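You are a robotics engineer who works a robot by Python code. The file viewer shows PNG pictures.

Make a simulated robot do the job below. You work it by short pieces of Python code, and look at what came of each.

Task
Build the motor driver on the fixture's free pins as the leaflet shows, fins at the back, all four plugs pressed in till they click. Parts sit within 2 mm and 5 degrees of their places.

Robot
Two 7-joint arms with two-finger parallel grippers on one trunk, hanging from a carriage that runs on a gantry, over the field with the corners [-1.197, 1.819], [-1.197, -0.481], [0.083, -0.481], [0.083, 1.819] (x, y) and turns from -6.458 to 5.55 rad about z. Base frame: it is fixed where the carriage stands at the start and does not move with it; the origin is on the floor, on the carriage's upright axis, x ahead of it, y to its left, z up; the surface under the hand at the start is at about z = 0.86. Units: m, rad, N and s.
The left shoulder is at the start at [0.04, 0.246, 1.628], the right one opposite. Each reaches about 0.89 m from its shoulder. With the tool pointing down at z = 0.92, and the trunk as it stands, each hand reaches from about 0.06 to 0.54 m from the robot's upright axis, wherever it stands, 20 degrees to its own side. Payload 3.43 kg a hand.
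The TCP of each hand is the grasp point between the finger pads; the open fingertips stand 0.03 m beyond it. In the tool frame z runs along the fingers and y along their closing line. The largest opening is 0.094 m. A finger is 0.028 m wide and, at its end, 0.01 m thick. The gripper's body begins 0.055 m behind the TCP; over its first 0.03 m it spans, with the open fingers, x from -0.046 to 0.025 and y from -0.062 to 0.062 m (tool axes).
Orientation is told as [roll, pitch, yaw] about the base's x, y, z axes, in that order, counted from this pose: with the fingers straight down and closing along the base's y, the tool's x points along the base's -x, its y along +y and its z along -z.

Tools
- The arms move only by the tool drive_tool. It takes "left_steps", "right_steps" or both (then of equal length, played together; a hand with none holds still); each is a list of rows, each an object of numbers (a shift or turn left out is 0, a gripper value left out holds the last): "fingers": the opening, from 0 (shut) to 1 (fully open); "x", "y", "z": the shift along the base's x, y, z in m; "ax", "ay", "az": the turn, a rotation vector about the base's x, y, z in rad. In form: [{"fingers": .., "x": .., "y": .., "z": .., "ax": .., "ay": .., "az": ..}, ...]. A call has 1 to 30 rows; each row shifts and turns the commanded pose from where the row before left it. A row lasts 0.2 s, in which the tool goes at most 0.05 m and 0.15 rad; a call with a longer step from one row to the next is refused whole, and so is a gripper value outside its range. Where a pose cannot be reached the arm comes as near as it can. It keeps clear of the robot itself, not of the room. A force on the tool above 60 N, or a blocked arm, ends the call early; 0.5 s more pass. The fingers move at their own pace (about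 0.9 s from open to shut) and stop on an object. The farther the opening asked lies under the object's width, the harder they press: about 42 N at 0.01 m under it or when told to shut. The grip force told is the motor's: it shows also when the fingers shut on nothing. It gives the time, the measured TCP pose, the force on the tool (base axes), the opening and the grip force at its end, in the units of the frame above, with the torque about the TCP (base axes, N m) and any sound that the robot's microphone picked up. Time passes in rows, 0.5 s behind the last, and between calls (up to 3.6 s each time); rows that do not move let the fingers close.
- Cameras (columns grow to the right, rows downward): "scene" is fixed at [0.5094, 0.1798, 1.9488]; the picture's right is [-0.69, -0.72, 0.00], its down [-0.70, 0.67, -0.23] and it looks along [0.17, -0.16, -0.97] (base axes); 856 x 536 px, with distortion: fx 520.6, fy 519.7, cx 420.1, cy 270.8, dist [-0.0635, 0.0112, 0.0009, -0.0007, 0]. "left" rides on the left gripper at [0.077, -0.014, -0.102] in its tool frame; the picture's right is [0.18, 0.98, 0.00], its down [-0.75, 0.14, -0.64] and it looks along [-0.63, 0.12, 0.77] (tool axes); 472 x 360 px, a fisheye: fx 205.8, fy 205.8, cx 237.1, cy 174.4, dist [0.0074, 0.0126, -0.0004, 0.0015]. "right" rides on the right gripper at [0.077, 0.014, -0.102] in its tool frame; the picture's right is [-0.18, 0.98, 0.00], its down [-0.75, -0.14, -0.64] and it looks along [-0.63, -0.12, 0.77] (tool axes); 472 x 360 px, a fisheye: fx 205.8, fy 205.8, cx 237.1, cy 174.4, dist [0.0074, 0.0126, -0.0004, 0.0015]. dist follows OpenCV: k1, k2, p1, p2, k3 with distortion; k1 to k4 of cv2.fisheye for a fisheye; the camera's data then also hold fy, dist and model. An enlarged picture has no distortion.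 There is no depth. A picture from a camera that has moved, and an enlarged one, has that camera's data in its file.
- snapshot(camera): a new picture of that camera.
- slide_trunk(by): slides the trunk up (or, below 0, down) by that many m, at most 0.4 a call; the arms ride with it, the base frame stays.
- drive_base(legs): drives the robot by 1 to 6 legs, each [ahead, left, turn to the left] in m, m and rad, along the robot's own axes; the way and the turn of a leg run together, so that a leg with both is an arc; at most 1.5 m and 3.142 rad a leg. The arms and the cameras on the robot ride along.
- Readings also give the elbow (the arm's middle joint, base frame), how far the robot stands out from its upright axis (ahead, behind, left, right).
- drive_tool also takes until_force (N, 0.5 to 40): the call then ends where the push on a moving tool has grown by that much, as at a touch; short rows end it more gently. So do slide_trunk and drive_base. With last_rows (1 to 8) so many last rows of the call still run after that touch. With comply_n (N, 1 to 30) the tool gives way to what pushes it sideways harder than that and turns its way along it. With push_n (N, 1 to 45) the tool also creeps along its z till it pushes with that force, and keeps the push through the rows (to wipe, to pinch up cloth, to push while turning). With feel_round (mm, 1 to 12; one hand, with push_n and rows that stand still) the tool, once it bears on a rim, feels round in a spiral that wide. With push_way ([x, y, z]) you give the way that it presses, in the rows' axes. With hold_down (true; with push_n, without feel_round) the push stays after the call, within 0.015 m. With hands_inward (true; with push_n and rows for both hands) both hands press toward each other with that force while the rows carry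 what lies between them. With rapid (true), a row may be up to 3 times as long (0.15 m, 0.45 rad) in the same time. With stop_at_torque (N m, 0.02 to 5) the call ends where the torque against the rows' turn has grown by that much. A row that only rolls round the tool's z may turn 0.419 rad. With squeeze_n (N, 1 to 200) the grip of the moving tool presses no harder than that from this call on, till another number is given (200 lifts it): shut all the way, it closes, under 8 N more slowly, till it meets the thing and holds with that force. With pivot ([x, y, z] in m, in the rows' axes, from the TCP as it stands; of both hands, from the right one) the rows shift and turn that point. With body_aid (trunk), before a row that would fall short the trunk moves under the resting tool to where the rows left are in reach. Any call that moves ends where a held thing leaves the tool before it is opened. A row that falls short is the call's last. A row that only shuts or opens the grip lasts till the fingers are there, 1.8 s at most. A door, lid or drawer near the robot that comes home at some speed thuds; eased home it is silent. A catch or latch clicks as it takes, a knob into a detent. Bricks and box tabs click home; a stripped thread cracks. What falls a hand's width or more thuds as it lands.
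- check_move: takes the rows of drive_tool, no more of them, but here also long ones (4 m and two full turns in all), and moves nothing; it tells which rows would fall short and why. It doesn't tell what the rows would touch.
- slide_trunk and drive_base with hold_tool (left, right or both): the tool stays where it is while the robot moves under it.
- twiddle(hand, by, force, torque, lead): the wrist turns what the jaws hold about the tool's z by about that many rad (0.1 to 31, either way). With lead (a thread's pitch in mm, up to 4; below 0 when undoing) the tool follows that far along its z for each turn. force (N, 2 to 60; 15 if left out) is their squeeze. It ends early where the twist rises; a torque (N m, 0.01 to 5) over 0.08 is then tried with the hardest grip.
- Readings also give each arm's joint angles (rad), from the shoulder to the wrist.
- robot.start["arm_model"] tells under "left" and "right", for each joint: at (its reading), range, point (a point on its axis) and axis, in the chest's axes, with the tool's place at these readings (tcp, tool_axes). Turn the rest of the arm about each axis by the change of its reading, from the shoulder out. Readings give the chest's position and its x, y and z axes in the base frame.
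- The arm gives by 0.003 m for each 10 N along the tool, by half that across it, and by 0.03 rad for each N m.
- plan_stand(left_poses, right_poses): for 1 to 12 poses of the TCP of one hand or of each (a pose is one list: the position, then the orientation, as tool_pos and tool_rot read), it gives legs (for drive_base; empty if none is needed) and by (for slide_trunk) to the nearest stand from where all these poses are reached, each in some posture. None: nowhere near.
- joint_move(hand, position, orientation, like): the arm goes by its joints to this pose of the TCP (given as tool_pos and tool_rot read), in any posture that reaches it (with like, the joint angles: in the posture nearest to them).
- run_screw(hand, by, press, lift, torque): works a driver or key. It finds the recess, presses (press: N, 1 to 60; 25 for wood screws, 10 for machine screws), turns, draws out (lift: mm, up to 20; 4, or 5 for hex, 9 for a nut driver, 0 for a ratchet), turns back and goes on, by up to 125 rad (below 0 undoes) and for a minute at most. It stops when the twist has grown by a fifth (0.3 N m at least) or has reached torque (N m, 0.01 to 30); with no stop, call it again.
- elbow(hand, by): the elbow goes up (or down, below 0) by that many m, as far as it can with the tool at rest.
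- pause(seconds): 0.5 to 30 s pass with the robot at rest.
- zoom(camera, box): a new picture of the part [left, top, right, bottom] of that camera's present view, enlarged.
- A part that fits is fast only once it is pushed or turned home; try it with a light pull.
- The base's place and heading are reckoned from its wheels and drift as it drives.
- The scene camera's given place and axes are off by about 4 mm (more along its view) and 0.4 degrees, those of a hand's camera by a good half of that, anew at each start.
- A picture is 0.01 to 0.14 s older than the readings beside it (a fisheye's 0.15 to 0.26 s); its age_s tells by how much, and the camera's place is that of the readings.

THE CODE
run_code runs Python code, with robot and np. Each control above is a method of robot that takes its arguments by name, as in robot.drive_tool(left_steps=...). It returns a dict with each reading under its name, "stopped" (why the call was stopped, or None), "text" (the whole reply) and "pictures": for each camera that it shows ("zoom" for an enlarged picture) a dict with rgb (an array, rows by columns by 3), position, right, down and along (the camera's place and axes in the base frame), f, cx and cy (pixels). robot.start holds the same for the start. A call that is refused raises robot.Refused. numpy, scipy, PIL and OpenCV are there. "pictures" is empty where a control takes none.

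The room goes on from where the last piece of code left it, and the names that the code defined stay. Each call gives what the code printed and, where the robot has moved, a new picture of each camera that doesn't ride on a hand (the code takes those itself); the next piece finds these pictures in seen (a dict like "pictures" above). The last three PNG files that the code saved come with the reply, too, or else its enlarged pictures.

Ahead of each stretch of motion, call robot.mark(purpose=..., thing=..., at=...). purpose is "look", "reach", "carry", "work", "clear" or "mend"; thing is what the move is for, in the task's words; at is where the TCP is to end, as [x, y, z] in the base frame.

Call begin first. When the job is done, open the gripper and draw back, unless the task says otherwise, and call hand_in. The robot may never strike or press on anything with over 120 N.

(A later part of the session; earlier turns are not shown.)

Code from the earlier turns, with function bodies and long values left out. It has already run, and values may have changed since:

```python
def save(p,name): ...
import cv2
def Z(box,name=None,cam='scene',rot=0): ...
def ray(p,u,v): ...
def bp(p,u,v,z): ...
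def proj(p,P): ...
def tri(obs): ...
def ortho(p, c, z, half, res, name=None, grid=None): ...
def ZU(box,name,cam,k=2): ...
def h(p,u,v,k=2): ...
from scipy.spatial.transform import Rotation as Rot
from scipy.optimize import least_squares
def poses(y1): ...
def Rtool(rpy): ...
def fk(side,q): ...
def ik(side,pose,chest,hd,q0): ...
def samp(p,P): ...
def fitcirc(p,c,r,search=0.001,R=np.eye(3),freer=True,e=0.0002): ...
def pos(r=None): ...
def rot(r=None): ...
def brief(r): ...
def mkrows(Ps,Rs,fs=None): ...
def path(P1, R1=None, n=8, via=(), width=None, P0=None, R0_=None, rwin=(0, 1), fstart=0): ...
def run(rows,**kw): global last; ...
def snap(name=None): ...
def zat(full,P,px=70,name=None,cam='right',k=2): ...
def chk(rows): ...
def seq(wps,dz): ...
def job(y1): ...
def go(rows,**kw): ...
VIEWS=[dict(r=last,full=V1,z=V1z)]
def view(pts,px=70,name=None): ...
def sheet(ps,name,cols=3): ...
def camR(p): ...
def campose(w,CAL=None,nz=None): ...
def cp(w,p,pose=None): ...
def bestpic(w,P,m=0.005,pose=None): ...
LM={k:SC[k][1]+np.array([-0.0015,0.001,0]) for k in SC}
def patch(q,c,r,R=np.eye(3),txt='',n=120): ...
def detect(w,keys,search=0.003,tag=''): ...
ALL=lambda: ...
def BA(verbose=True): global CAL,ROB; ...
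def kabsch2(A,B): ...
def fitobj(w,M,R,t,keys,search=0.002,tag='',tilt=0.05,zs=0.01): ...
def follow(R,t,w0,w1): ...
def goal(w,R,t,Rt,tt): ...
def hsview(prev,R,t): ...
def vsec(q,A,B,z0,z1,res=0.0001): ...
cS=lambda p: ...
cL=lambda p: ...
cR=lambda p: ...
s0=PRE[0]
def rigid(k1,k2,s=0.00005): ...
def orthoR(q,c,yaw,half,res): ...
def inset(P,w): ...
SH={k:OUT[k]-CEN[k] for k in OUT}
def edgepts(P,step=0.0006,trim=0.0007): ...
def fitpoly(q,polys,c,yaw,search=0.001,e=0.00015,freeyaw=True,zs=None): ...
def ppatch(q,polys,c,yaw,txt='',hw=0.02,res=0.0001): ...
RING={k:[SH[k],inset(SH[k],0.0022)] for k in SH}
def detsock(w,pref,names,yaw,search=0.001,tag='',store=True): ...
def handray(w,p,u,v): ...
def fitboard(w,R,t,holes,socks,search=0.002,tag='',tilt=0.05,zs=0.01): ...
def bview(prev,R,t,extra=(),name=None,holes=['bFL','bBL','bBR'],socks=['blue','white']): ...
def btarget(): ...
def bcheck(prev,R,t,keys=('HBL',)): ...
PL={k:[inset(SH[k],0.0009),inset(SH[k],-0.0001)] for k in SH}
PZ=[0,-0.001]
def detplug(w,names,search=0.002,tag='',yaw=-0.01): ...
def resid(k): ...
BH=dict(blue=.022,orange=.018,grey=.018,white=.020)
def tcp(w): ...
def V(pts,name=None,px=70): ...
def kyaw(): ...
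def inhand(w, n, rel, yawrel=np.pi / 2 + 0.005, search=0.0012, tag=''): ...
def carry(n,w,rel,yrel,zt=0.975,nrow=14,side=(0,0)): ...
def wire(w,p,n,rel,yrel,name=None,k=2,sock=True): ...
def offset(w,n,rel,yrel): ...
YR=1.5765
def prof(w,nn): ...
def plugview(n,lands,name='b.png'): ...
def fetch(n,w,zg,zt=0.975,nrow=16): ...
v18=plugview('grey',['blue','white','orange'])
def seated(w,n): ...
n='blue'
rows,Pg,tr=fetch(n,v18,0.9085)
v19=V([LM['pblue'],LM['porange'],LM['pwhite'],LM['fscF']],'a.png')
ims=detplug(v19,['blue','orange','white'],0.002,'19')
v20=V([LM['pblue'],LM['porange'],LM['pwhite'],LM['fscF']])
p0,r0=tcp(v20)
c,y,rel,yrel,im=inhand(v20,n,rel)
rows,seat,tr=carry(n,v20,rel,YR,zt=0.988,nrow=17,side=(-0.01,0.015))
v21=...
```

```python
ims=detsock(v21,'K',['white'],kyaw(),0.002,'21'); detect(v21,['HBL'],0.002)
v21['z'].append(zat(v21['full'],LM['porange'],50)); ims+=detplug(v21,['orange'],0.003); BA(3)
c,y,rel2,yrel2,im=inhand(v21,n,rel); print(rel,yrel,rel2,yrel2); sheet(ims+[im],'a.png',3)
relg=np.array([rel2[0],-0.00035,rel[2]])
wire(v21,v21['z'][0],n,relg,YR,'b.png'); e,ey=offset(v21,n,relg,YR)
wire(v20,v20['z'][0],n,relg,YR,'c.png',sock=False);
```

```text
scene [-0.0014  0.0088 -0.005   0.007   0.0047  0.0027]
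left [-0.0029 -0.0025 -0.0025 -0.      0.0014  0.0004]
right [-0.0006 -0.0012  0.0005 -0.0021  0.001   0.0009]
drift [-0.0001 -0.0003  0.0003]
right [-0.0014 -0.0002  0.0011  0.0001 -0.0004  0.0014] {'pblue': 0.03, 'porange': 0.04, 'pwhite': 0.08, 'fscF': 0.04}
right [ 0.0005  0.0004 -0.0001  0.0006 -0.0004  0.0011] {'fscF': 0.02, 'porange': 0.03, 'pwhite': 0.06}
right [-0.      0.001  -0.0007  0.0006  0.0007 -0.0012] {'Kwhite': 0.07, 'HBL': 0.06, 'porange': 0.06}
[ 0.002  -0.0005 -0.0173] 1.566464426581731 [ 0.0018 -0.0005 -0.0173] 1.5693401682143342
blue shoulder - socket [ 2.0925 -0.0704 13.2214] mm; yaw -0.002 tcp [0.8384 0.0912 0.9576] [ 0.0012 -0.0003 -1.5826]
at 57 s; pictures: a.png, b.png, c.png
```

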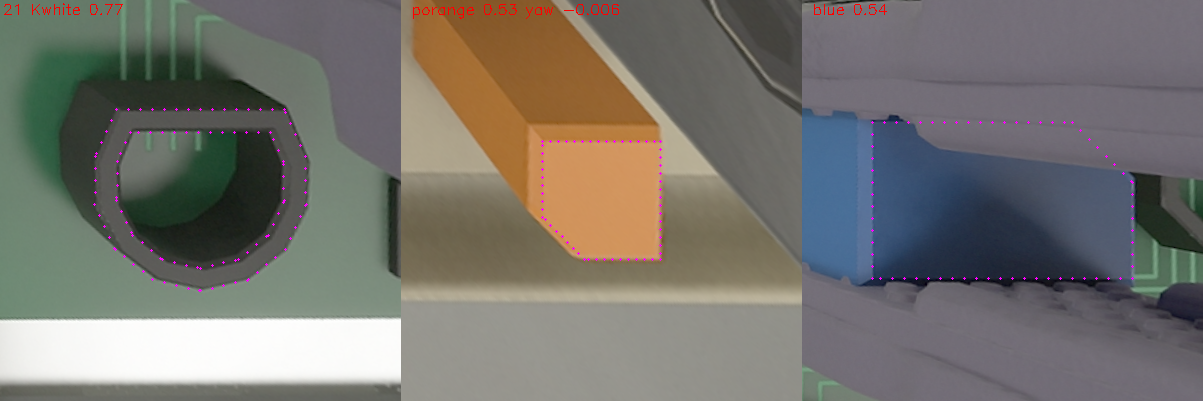

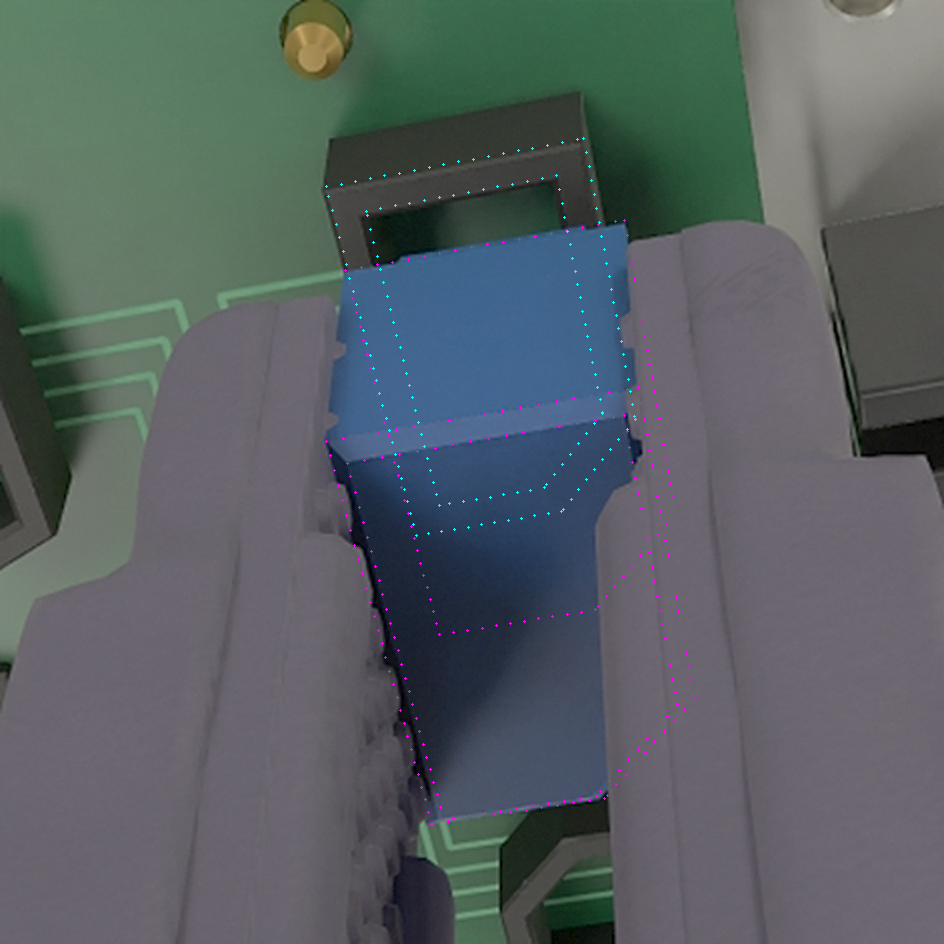

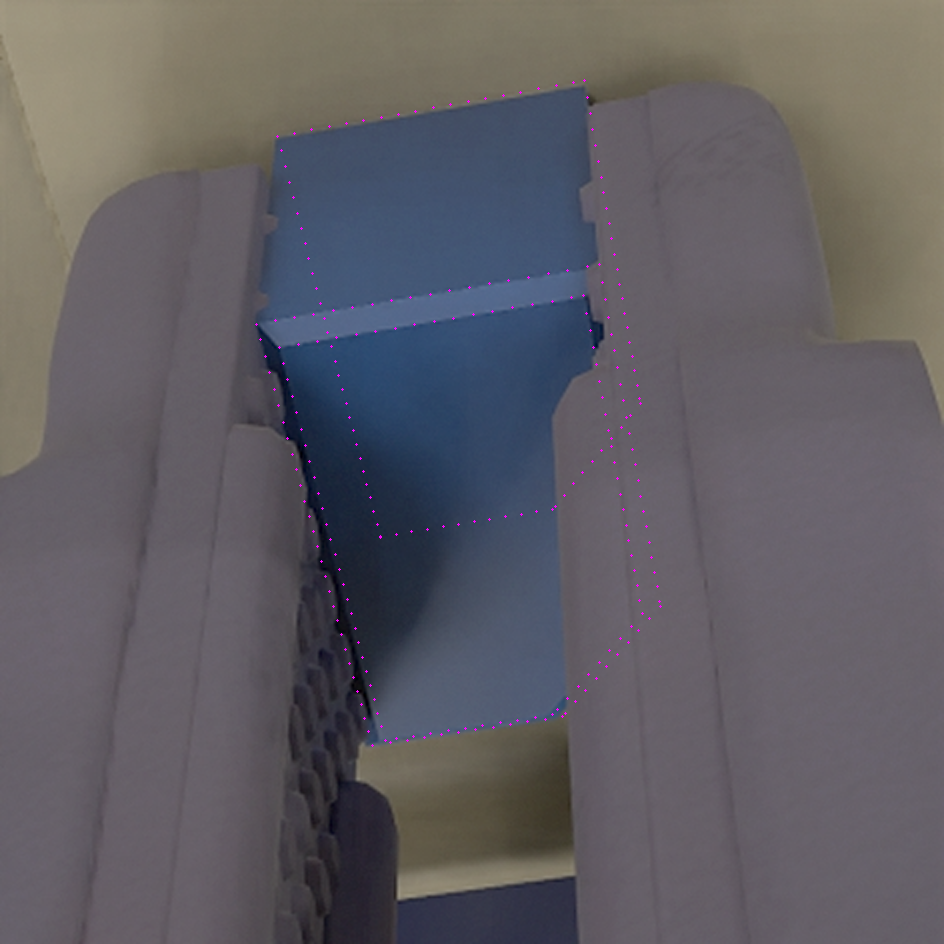

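```python
go([dict(x=-0.0013,z=-0.002),dict(x=-0.0008,z=-0.002)])
def plugview2(n,lands,plugs=()):
    w=V([LM['K'+n]+[0,0.003,0.016],LM['HBL']]+[LM['K'+k] for k in lands],px=76)
    for k in plugs: w['z'].append(zat(w['full'],LM['p'+k],50))
    detsock(w,'K',lands,kyaw(),0.002,''); detect(w,['HBL'],0.0024); detplug(w,plugs,0.003); BA(1); return w
v22=plugview2(n,['white'],['orange'])
wire(v22,v22['z'][0],n,relg,YR,'b.png'); e,ey=offset(v22,n,relg,YR)
```

```text
t 58.1 pos [0.8352, 0.0914, 0.9542] rot [-0.001, -0.002, -1.582] F [0.6, 0.0, -0.9] T [0.0, -0.02, -0.01] w 0.0162 g 41.8 stop None
  q [0.375, 0.316, 0.654, 1.101, 0.33, -1.588, 1.492] chest [0.0751, 0.1, 1.4535]
  > right joints allow a turn about the tool's z of: [3.665, -6.283]
scene [-0.0014  0.0089 -0.0051  0.007   0.0046  0.0024]
left [-0.0028 -0.0026 -0.0025 -0.      0.0015  0.0003]
right [-0.0006 -0.0012  0.0005 -0.0023  0.0012  0.0006]
drift [-0.0002 -0.0004  0.0003]
right [ 0.0004 -0.0009  0.0008 -0.0013  0.0005  0.0008] {'Kwhite': 0.04, 'HBL': 0.06, 'porange': 0.07}
blue shoulder - socket [-1.059  -1.1763  9.7525] mm; yaw -0.0021 tcp [0.8353 0.0902 0.9541] [ 0.0016 -0.0014 -1.5825]
at 58 s; pictures: scene, b.png
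```

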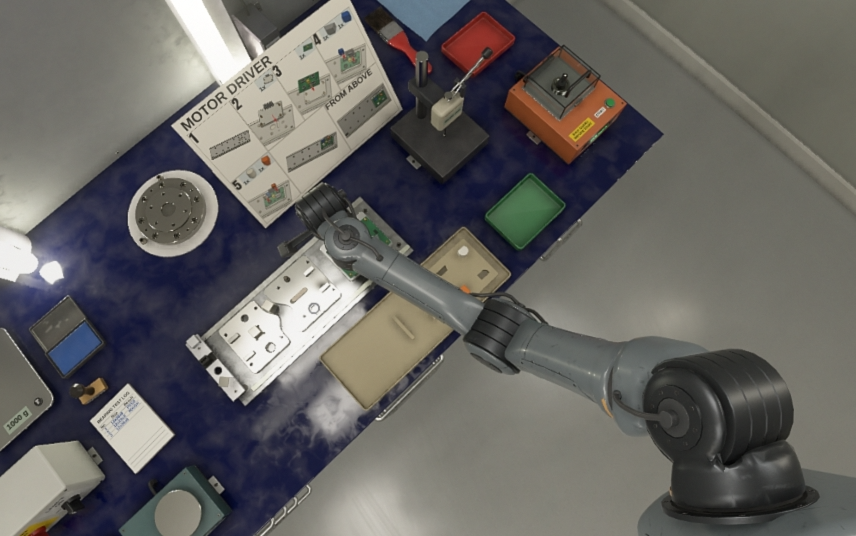

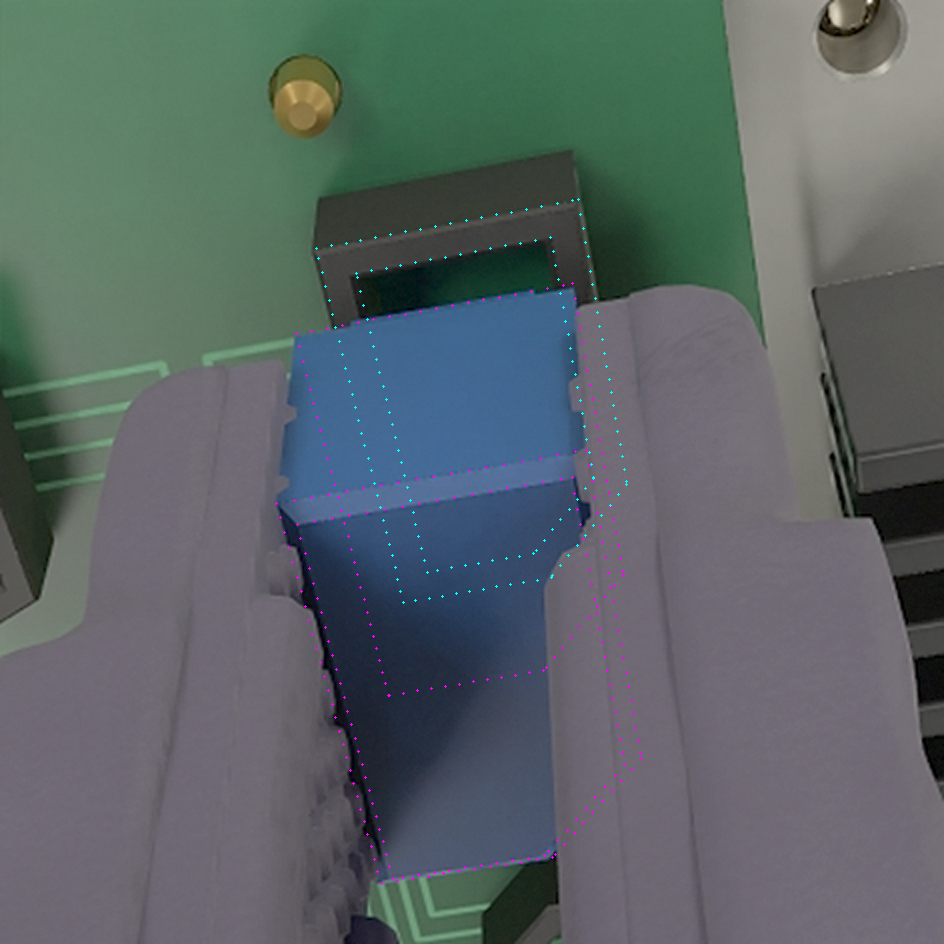

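```python
v23=plugview2(n,['white'],['orange']); e,ey=offset(v23,n,relg,YR); print(v22['full']['position'],v23['full']['position'],v22['full']['age_s'],v23['full']['age_s'],[z['age_s'] for z in v23['z']])
last=robot.pause(seconds=0.5); brief(last)
v24=plugview2(n,['white'],['orange']); e,ey=offset(v24,n,relg,YR); print(v24['full']['position'])
for w in VIEWS[12:]: print(pos(w['r']),tcp(w)[0],(tcp(w)[0]-pos(w['r']))*1000,w['r']['right_joint angles'])
```

```text
scene [-0.0013  0.0089 -0.0051  0.007   0.0045  0.0022]
left [-0.0028 -0.0026 -0.0025 -0.0001  0.0016  0.0001]
right [-0.0006 -0.0012  0.0005 -0.0024  0.0013  0.0003]
drift [-0.0002 -0.0004  0.0003]
right [ 0.0004 -0.0009  0.0007 -0.0013  0.0004  0.0006] {'Kwhite': 0.05, 'HBL': 0.07, 'porange': 0.06}
blue shoulder - socket [-1.0952 -1.1929  9.7166] mm; yaw -0.0026 tcp [0.8352 0.0902 0.954 ] [ 0.0017 -0.0013 -1.5828]
[0.8496 0.1679 1.0555] [0.8496 0.1679 1.0555] 0.192 0.192 [0.192, 0.192, 0.192, 0.192]
t 58.6 pos [0.8353, 0.0915, 0.9544] rot [-0.001, -0.002, -1.582] F [0.7, -0.3, -0.3] T [0.01, 0.01, 0.04] w 0.0162 g 42.1 stop None
  q [0.375, 0.316, 0.654, 1.101, 0.33, -1.588, 1.492] chest [0.0751, 0.0999, 1.4535]
  > right_mean force: [0.17, 0.14, -0.37]
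scene [-0.0012  0.0089 -0.0051  0.0069  0.0044  0.0021]
left [-0.0028 -0.0027 -0.0025 -0.0001  0.0016  0.    ]
right [-0.0006 -0.0012  0.0005 -0.0025  0.0014  0.0003]
drift [-0.0002 -0.0004  0.0002]
right [ 0.0002 -0.0001 -0.     -0.0008  0.0004  0.0007] {'Kwhite': 0.06, 'HBL': 0.04, 'porange': 0.06}
blue shoulder - socket [-1.1154 -0.3085  9.1323] mm; yaw -0.0023 tcp [0.8352 0.0911 0.9534] [ 0.0019 -0.0008 -1.5825]
[0.8497 0.168  1.0557]
[0.8126 0.0461 0.9615] [0.8139 0.0459 0.9621] [ 1.2984 -0.1699  0.6483] [0.258, 0.284, 0.75, 1.276, 0.237, -1.658, 1.506]
[0.8155 0.064  0.949 ] [0.8156 0.0624 0.9487] [ 0.0502 -1.6067 -0.288 ] [0.284, 0.279, 0.721, 1.22, 0.246, -1.616, 1.525]
[0.8154 0.0629 0.9381] [0.8154 0.0626 0.9385] [-0.0286 -0.3415  0.4024] [0.29, 0.278, 0.728, 1.19, 0.246, -1.588, 1.518]
[0.8151 0.0626 0.9381] [0.8151 0.0624 0.9383] [-0.0323 -0.2344  0.2357] [0.288, 0.278, 0.73, 1.192, 0.248, -1.588, 1.518]
[ 0.6568 -0.0331  0.9063] [ 0.6587 -0.0338  0.9059] [ 1.8735 -0.6509 -0.4458] [-0.066, -0.07, 0.941, 1.703, 0.29, -1.609, 1.304]
[ 0.6574 -0.0333  0.9059] [ 0.6585 -0.0338  0.9064] [ 1.0907 -0.5147  0.4537] [-0.068, -0.07, 0.939, 1.705, 0.29, -1.611, 1.304]
[0.7943 0.0352 0.9555] [0.7941 0.0355 0.9548] [-0.1744  0.2817 -0.6734] [0.206, 0.248, 0.759, 1.344, 0.316, -1.67, 1.44]
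[0.7928 0.0357 0.9461] [0.7944 0.0354 0.9457] [ 1.6463 -0.2504 -0.3977] [0.213, 0.244, 0.764, 1.318, 0.316, -1.646, 1.435]
[0.7944 0.0374 0.9409] [0.7943 0.0356 0.9413] [-0.1059 -1.7868  0.4198] [0.216, 0.244, 0.764, 1.3, 0.318, -1.634, 1.433]
[0.793  0.0353 0.942 ] [0.7941 0.0353 0.9418] [ 1.1036  0.0417 -0.2094] [0.213, 0.243, 0.768, 1.309, 0.321, -1.635, 1.428]
[ 0.591  -0.0915  0.9086] [ 0.5926 -0.0916  0.9098] [ 1.5658 -0.0613  1.2261] [-0.126, -0.223, 1.103, 1.859, 0.36, -1.606, 1.061]
[ 0.5927 -0.0925  0.9084] [ 0.5936 -0.0919  0.9085] [0.8775 0.6084 0.1444] [-0.124, -0.222, 1.107, 1.857, 0.36, -1.606, 1.059]
[0.836  0.0922 0.9581] [0.8383 0.0913 0.9575] [ 2.3201 -0.8764 -0.6448] [0.382, 0.323, 0.651, 1.098, 0.328, -1.593, 1.492]
[0.8352 0.0914 0.9542] [0.8352 0.0902 0.954 ] [ 0.0024 -1.1689 -0.1765] [0.375, 0.316, 0.654, 1.101, 0.33, -1.588, 1.492]
[0.8352 0.0914 0.9542] [0.8352 0.0902 0.954 ] [-0.0012 -1.2057 -0.1851] [0.375, 0.316, 0.654, 1.101, 0.33, -1.588, 1.492]
[0.8353 0.0915 0.9544] [0.8352 0.0911 0.9534] [-0.1163 -0.44   -0.9522] [0.375, 0.316, 0.654, 1.101, 0.33, -1.588, 1.492]
at 59 s; pictures: scene, 379_zoom.png, 380_zoom.png, 381_zoom.png
```

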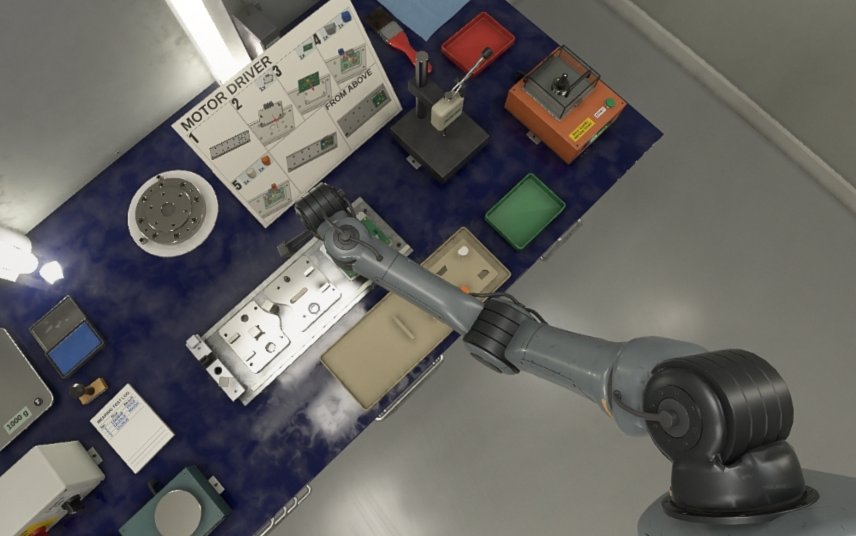

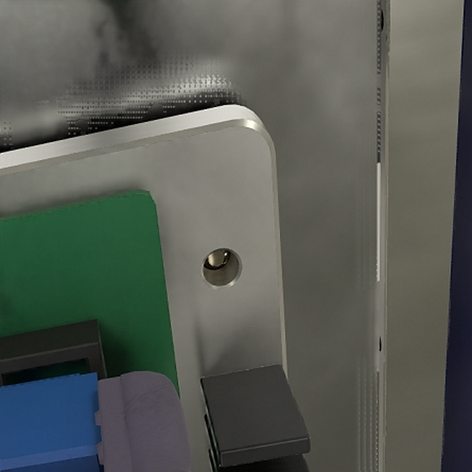

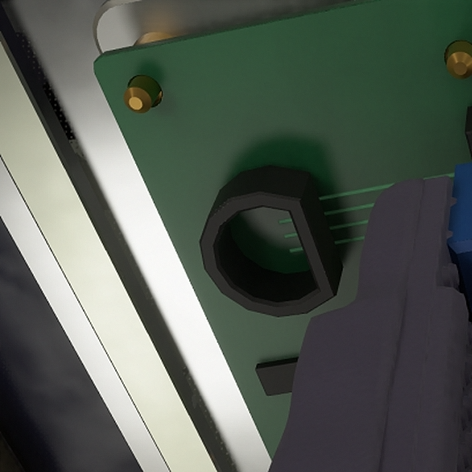

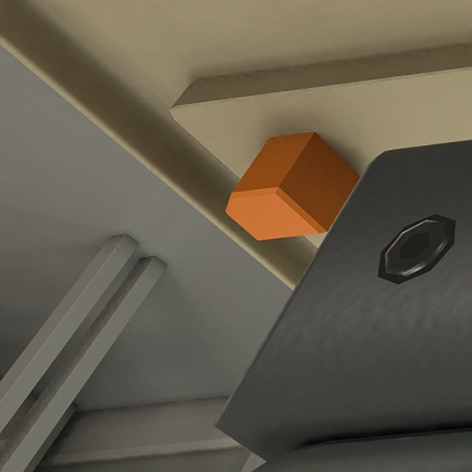

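```python
v22['obs']={}; v23['obs']={}; v21['obs']={}
go([dict(x=0.0011,y=0.0002,z=-0.0006)]+[dict(z=-0.0015)]+[dict(z=-0.002)]*6,until_force=8)
v25=plugview2(n,['white'],['orange'])
wire(v25,v25['z'][0],n,relg,YR,'b.png'); e,ey=offset(v25,n,relg,YR)
```

```text
t 60.4 pos [0.8349, 0.0911, 0.9482] rot [-0.001, -0.002, -1.582] F [0.7, 0.1, -0.9] T [0.0, 0.04, 0.02] w 0.0162 g 42.2 stop stopped in row 7 (right hand): the force on the tool changed by as much as was asked; the commanded pose now lies on the row's line, as far along as the tool got
  q [0.384, 0.316, 0.656, 1.077, 0.328, -1.569, 1.489] chest [0.0751, 0.0999, 1.4534]
  > right joints allow a turn about the tool's z of: [3.665, -6.283]
  > stopped in row 7 (right hand): the force on the tool changed by as much as was asked; the commanded pose now lies on the row's line, as far along as the tool got
scene [-0.0012  0.0089 -0.0049  0.0069  0.0045  0.0022]
left [-0.0029 -0.0026 -0.0025  0.      0.0016  0.0001]
right [-0.0006 -0.0012  0.0005 -0.0022  0.0015  0.0004]
drift [-0.0001 -0.0004  0.0003]
right [ 0.0011  0.0003 -0.0003  0.0008 -0.0006 -0.0003] {'Kwhite': 0.09, 'HBL': 0.06, 'porange': 0.05}
blue shoulder - socket [ 0.148  -0.0527  3.9769] mm; yaw -0.0034 tcp [0.8365 0.0912 0.9483] [ 0.0003  0.0012 -1.5836]
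at 60 s; pictures: scene, b.png
```

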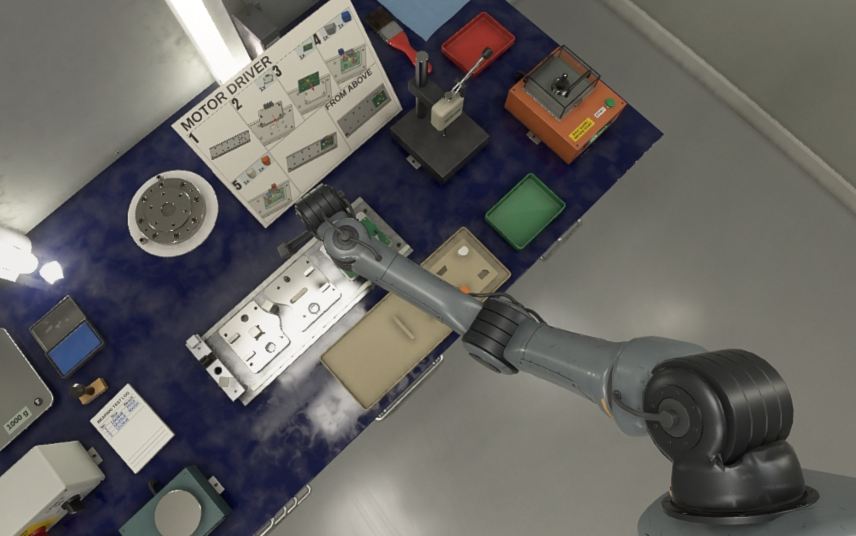

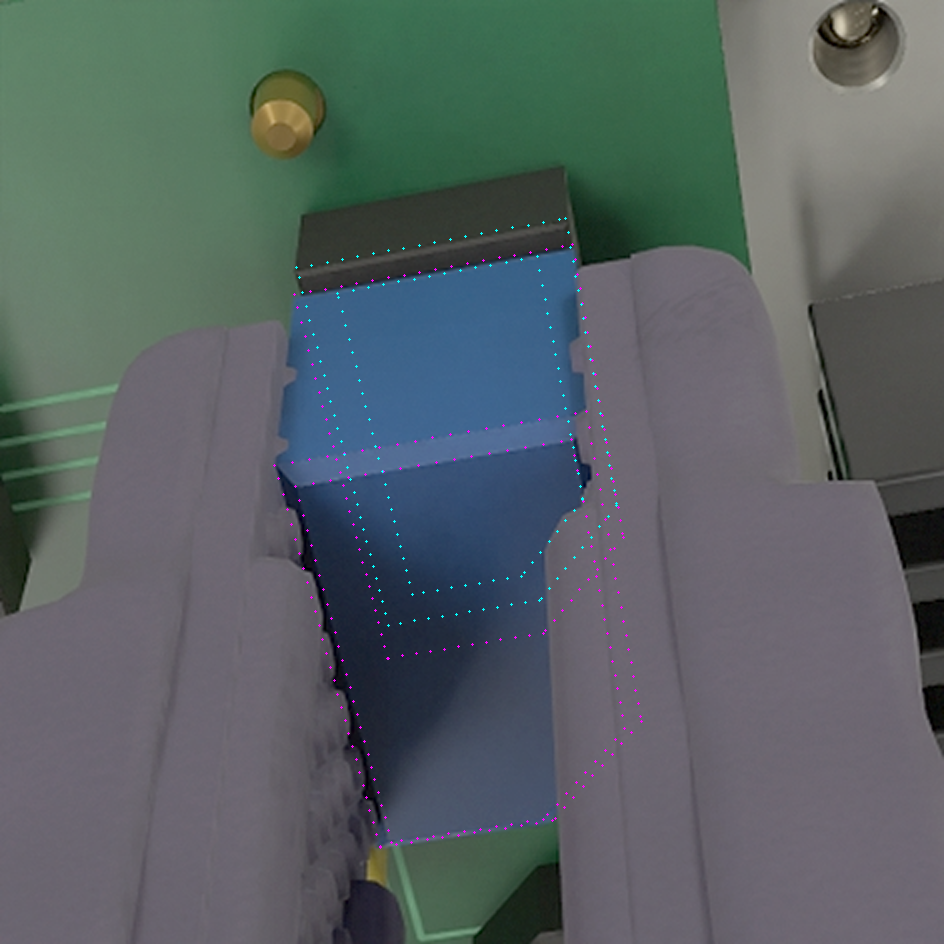

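```python
robot.mark(purpose='work',thing='blue plug',at=[float(x) for x in seat])
go([dict(z=0.0)]*4,push_n=25)
v26=plugview2(n,['white'],['orange'])
wire(v26,v26['z'][0],n,relg,YR,'b.png'); e,ey=offset(v26,n,relg,YR)
```

```text
t 61.5 pos [0.8358, 0.0905, 0.9445] rot [-0.005, 0.0, -1.585] F [-9.8, -1.5, 26.3] T [-0.03, 0.41, 0.01] w 0.0162 g 42.3 stop None
  q [0.393, 0.319, 0.661, 1.049, 0.326, -1.557, 1.485] chest [0.0755, 0.0998, 1.4538]
  > right_mean force: [-6.16, -0.36, 15.73]
  > right joints allow a turn about the tool's z of: [3.665, -6.283]
  > heard: snap
scene [-0.0011  0.0088 -0.0049  0.0068  0.0043  0.0021]
left [-0.0029 -0.0026 -0.0026  0.0002  0.0017  0.0001]
right [-0.0006 -0.0011  0.0005 -0.0021  0.0017  0.0004]
drift [-0.0001 -0.0004  0.0002]
right [ 0.0001  0.0001 -0.0001  0.0007 -0.0021  0.0012] {'Kwhite': 0.25, 'HBL': 0.05, 'porange': 0.1}
blue shoulder - socket [ 0.5873  0.1753 -0.2392] mm; yaw -0.0035 tcp [0.8372 0.0913 0.9441] [-0.006   0.0029 -1.5836]
at 62 s; pictures: scene, b.png
```

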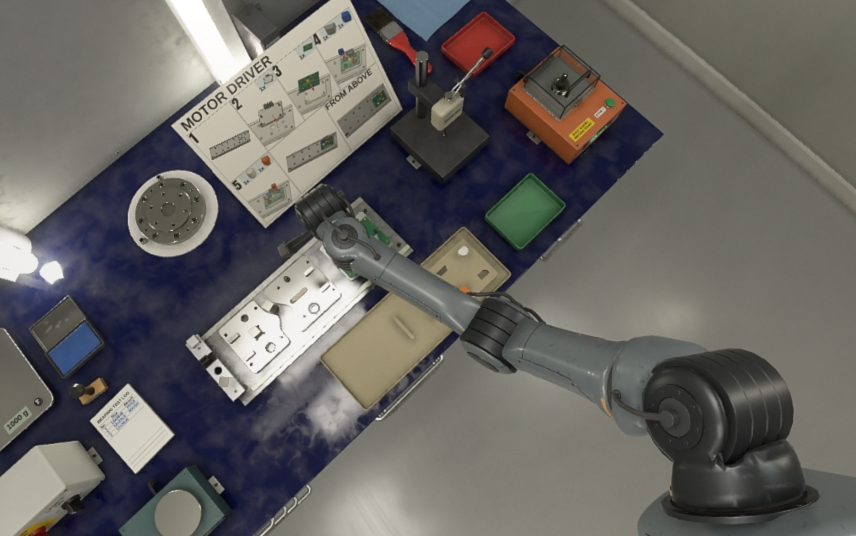

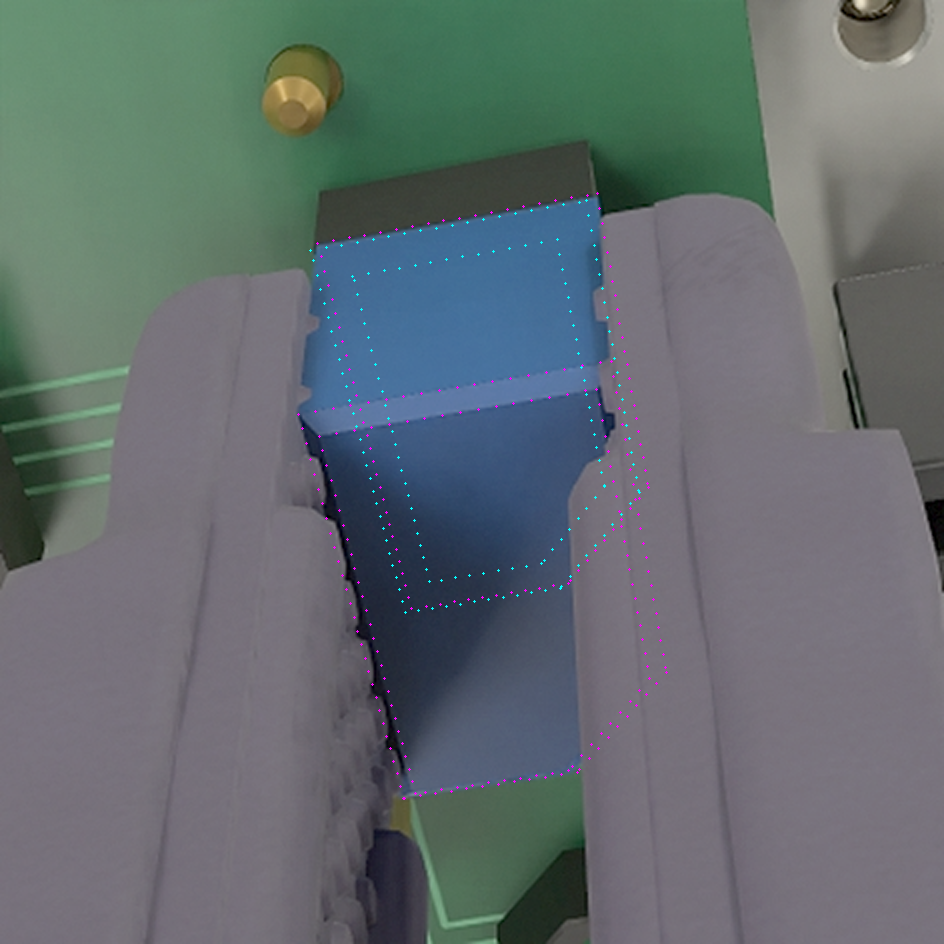

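```python
v26['obs']={}
robot.mark(purpose='clear',thing='blue plug',at=[float(x) for x in seat])
go([dict(z=0.005),dict(z=0.0045),dict(z=0.002),dict(fingers=0.025/0.094)])
v27=plugview2(n,['white'],['orange']); seated(v27,'blue')
n='white'; rows,Pg,tr=fetch(n,v27,0.9070,zt=0.983,nrow=16); print(tr)
rows[3]['fingers']=0.031/0.094
robot.mark(purpose='reach',thing='white plug',at=[float(x) for x in Pg])
go(rows+[dict(z=0.0)])
v28=V([LM['pwhite'],LM['porange'],LM['fscF']],'a.png'); sheet(v28['z']+v27['z'][:1],'b.png',4)
pk=Z([312,203,400,287],'c.png')
ims=detplug(v28,['orange','white'],0.002,'28'); detect(v28,['fscF'],0.002); BA(1)
p0,r0=tcp(v28); rel=r0.inv().apply(LM['p'+n]-p0); print(rel,p0,r0.as_euler('xyz'))
```

```text
t 62.8 pos [0.8352, 0.0912, 0.9449] rot [0.002, 0.003, -1.584] F [0.4, 0.8, 0.9] T [0.0, 0.01, 0.03] w 0.0252 g 0.1 stop None
  q [0.386, 0.312, 0.661, 1.068, 0.333, -1.557, 1.482] chest [0.0751, 0.0999, 1.4535]
  > right joints allow a turn about the tool's z of: [3.665, -6.283]
scene [-0.0014  0.009  -0.0048  0.007   0.0047  0.0021]
left [-0.0029 -0.0026 -0.0026  0.      0.0016  0.0001]
right [-0.0006 -0.0012  0.0005 -0.0022  0.0015  0.0004]
drift [-0.0001 -0.0005  0.0003]
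right [ 0.0008  0.0003 -0.0004  0.0005  0.0003 -0.0007] {'Kwhite': 0.2, 'HBL': 0.07, 'porange': 0.07}
blue top - expected [-0.3055  0.0298  0.    ] -0.010912995850786492
[[ 0.836   0.0912  0.9508]
 [ 0.8355  0.0908  0.9667]
 [ 0.8245  0.0793  0.9812]
 [ 0.8082  0.0626  0.9829]
 [ 0.7919  0.0458  0.9823]
 [ 0.7757  0.0291  0.9807]
 [ 0.7594  0.0123  0.9785]
 [ 0.7432 -0.0043  0.9758]
 [ 0.7271 -0.021   0.9726]
 [ 0.711  -0.0376  0.9688]
 [ 0.695  -0.054   0.9642]
 [ 0.6792 -0.0703  0.9582]
 [ 0.6643 -0.0856  0.9488]
 [ 0.6563 -0.0939  0.9295]
 [ 0.6559 -0.0943  0.9136]
 [ 0.6559 -0.0943  0.907 ]]
t 66.4 pos [0.6536, -0.0936, 0.907] rot [-0.001, -0.005, -1.591] F [-0.6, -0.2, 0.6] T [-0.01, -0.02, 0.01] w 0.0316 g 0.0 stop None
  q [-0.051, -0.058, 1.086, 1.682, 0.375, -1.613, 1.084] chest [0.075, 0.0999, 1.4535]
  > right joints allow a turn about the tool's z of: [2.793, -5.411]
scene [-0.001   0.0089 -0.0047  0.0069  0.0043  0.0023]
left [-0.0029 -0.0026 -0.0025  0.      0.0015  0.0001]
right [-0.0006 -0.0011  0.0005 -0.0023  0.0013  0.0004]
drift [-0.0001 -0.0004  0.0003]
right [-0.     -0.0003 -0.0003 -0.0009  0.001  -0.0002] {'porange': 0.04, 'pwhite': 0.05, 'fscF': 0.05}
[-0.      0.0003 -0.0178] [ 0.6553 -0.0941  0.9071] [-0.0028 -0.0026 -1.5911]
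at 66 s; pictures: scene, a.png, b.png, c.png
```

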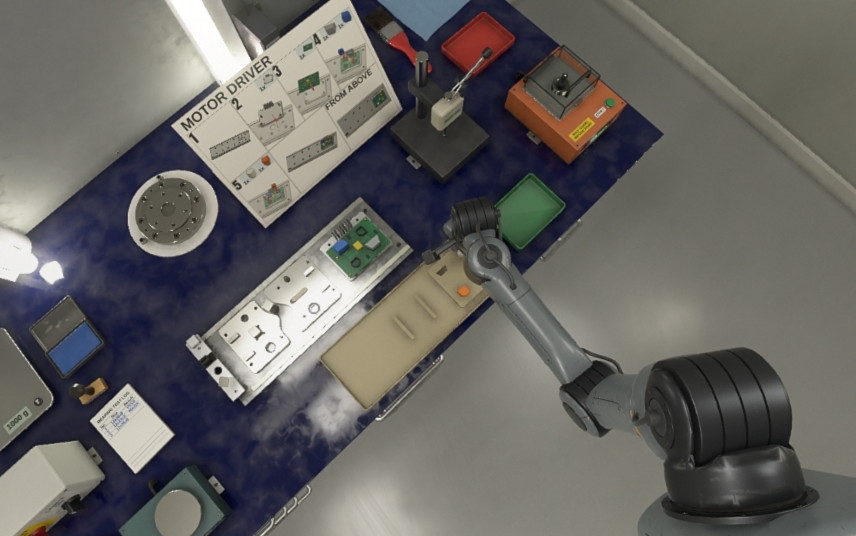

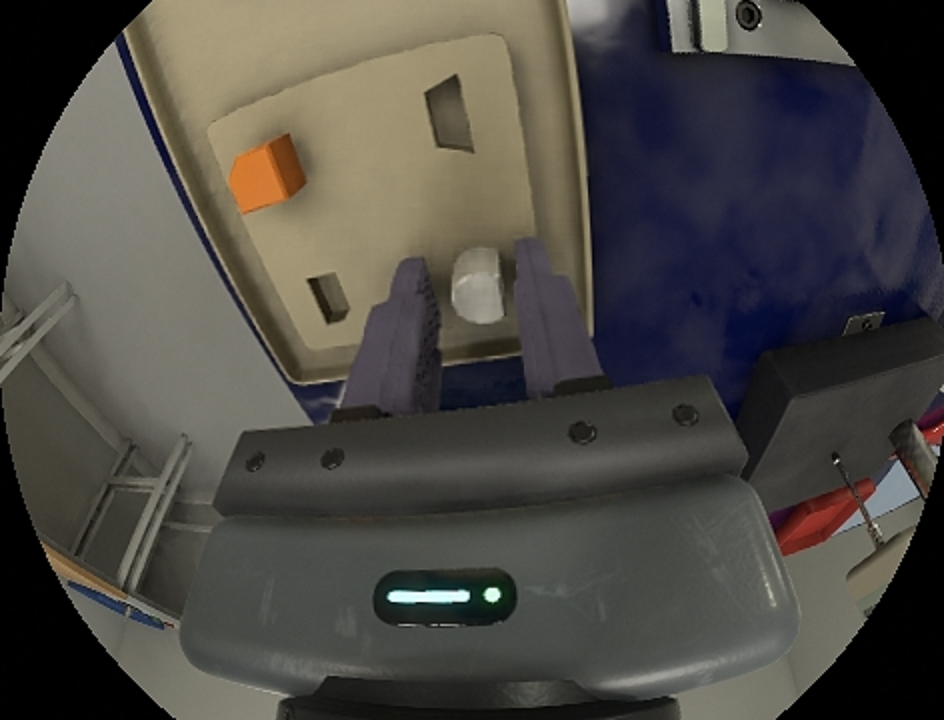

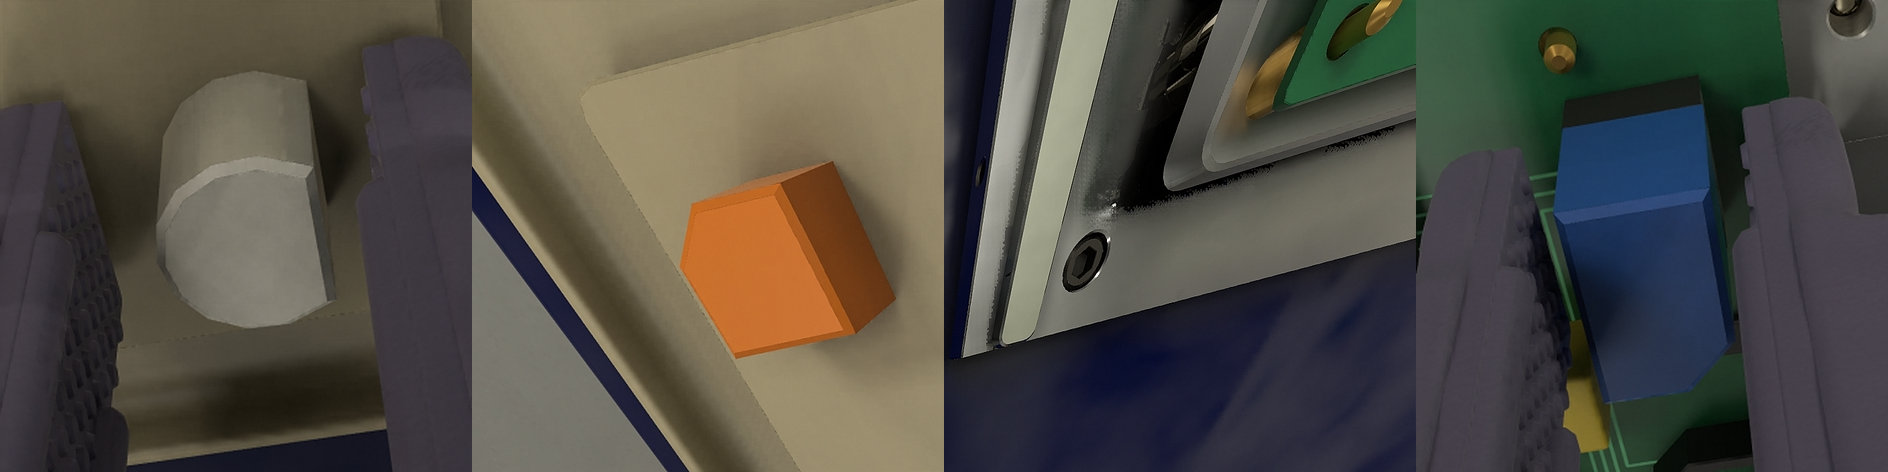

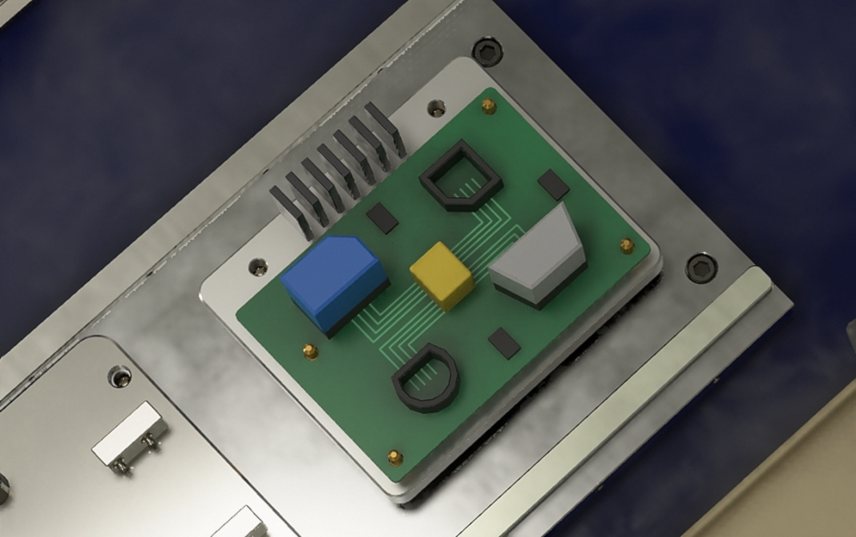

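```python
K0={k:LM['K'+k].copy() for k in SH}
def scene_update(pk,free,done):
    q=cS(pk); o,R=campose(s0)
    for k in free:
        d0=R@s0['obs']['K'+k]; c0=o+d0*(K0[k][2]-o[2])/d0[2]
        c,y,s=fitpoly(q,RING[k],K0[k],0.0,0.001,freeyaw=False); LM['K'+k]=K0[k]+c-c0; print(k,'moved',(c-c0)*1000)
    Rr,tt=kabsch2(np.array([K0[k] for k in free]),np.array([LM['K'+k] for k in free])) if len(free)>1 else (Rot.identity(),LM['K'+free[0]]-K0[free[0]])
    for k in done:
        LM['K'+k]=Rr.apply(K0[k])+tt; P=LM['K'+k]+[0,0,BH[k]]; c,y,s=fitpoly(q,PL[k],P,-0.009,0.001,zs=PZ); LM['T'+k]=c; print(k,'top',(c-P)*1000,y)
scene_update(pk,['white','orange'],['grey','blue'])
def locate(w,circ=(),socks=(),tops=(),plugs=()):
    w['obs']={}; ims=detect(w,list(circ),0.0024); ims=[cv2.resize(i,(401,401)) for i in ims]
    ims+=detsock(w,'K',socks,kyaw(),0.002,''); ims+=detplug(w,plugs,0.003)
    for k in tops:
        q=bestpic(w,LM['T'+k],0.008)
        if q is None: continue
        c,y,s=fitpoly(q,PL[k],LM['T'+k],kyaw(),0.0024,zs=PZ); o,R=campose(w); dv=R.T@(c-o); w['obs']['T'+k]=dv/np.linalg.norm(dv); ims.append(ppatch(q,PL[k][:1],c,y,k))
    L=np.array([LM[k] for k in w['obs']]); D=np.array(list(w['obs'].values()))
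    def e(x):
        o,R=campose(w,None,x); X=(L-o)@R; return X-D*np.linalg.norm(X,axis=1,keepdims=True)
    s=least_squares(lambda x:np.r_[e(x).ravel()/.00015,x/np.array([.0006]*3+[.0012]*3)],np.zeros(6),x_scale=1e-3); w['nz']=s.x
    print('nz',s.x,dict(zip(w['obs'],np.round(np.linalg.norm(e(s.x),axis=1)*1000,2).tolist()))); return ims
relz=rel[2]
go([dict(x=0.0005,fingers=0.0),dict(fingers=0.0)])
v29=V([LM['pwhite'],LM['porange'],LM['fscF']]); locate(v29,['fscF'],plugs=['orange'])
p0,r0=tcp(v29); rel=r0.inv().apply(LM['p'+n]-p0); print(rel); rel[2]=(rel[2]+relz)/2
c,y,rel,yrel,im=inhand(v29,n,rel); print(c,y,rel,yrel)
rows,seat,tr=carry(n,v29,rel,YR,zt=0.982,nrow=15,side=(-0.03,0.025)); print(tr)
robot.mark(purpose='carry',thing='white plug',at=[float(x) for x in seat])
go(rows+[dict(z=0.0)]*2)
v30=V([LM['K'+n]+[0,0.003,0.02],LM['HBL'],LM['Tblue'],LM['Korange'],LM['porange'],LM['SFL']],'a.png',px=76); sheet(v30['z'],'b.png',3)
```

```text
white moved [-0.5918 -0.0618  0.    ]
orange moved [-0.2213  0.1909  0.    ]
grey top [0.132  0.0209 0.    ] -0.01500534572288784
blue top [-0.1149  0.0101  0.    ] -0.015485967992427971
t 67.4 pos [0.6539, -0.0937, 0.907] rot [-0.001, -0.005, -1.591] F [0.0, 0.7, -0.3] T [-0.03, 0.01, -0.04] w 0.0166 g 41.6 stop None
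  q [-0.051, -0.056, 1.086, 1.682, 0.375, -1.613, 1.084] chest [0.0751, 0.0999, 1.4535]
  > right joints allow a turn about the tool's z of: [2.793, -5.411]
nz [-0.0003 -0.0003 -0.0008 -0.0003  0.0002 -0.0002] {'fscF': 0.06, 'porange': 0.04}
[-0.      0.0002 -0.0173]
[ 0.6548 -0.0942  0.8891] -0.018248102843350683 [ 0.     -0.0006 -0.0175] 1.572793393807964
[[ 0.6553 -0.0942  0.9128]
 [ 0.6554 -0.0939  0.9279]
 [ 0.6587 -0.0863  0.9477]
 [ 0.6673 -0.0692  0.9585]
 [ 0.6776 -0.0509  0.9652]
 [ 0.6889 -0.0325  0.9703]
 [ 0.7009 -0.0144  0.9744]
 [ 0.7136  0.0034  0.9777]
 [ 0.7269  0.0209  0.9802]
 [ 0.7408  0.0379  0.9818]
 [ 0.7554  0.0545  0.9823]
 [ 0.7706  0.0705  0.981 ]
 [ 0.786   0.0848  0.9748]
 [ 0.7917  0.0895  0.9624]
 [ 0.7919  0.0896  0.9562]]
t 71.0 pos [0.7925, 0.0901, 0.9571] rot [0.005, -0.002, -1.574] F [-0.1, 0.3, -0.1] T [0.0, 0.02, 0.03] w 0.0166 g 42.1 stop None
  q [0.251, 0.237, 0.641, 1.318, 0.372, -1.662, 1.48] chest [0.0759, 0.1003, 1.4543]
  > right_mean force: [-0.15, -0.19, 0.0]
  > right joints allow a turn about the tool's z of: [2.443, -6.109]
at 71 s; pictures: scene, a.png, b.png
```

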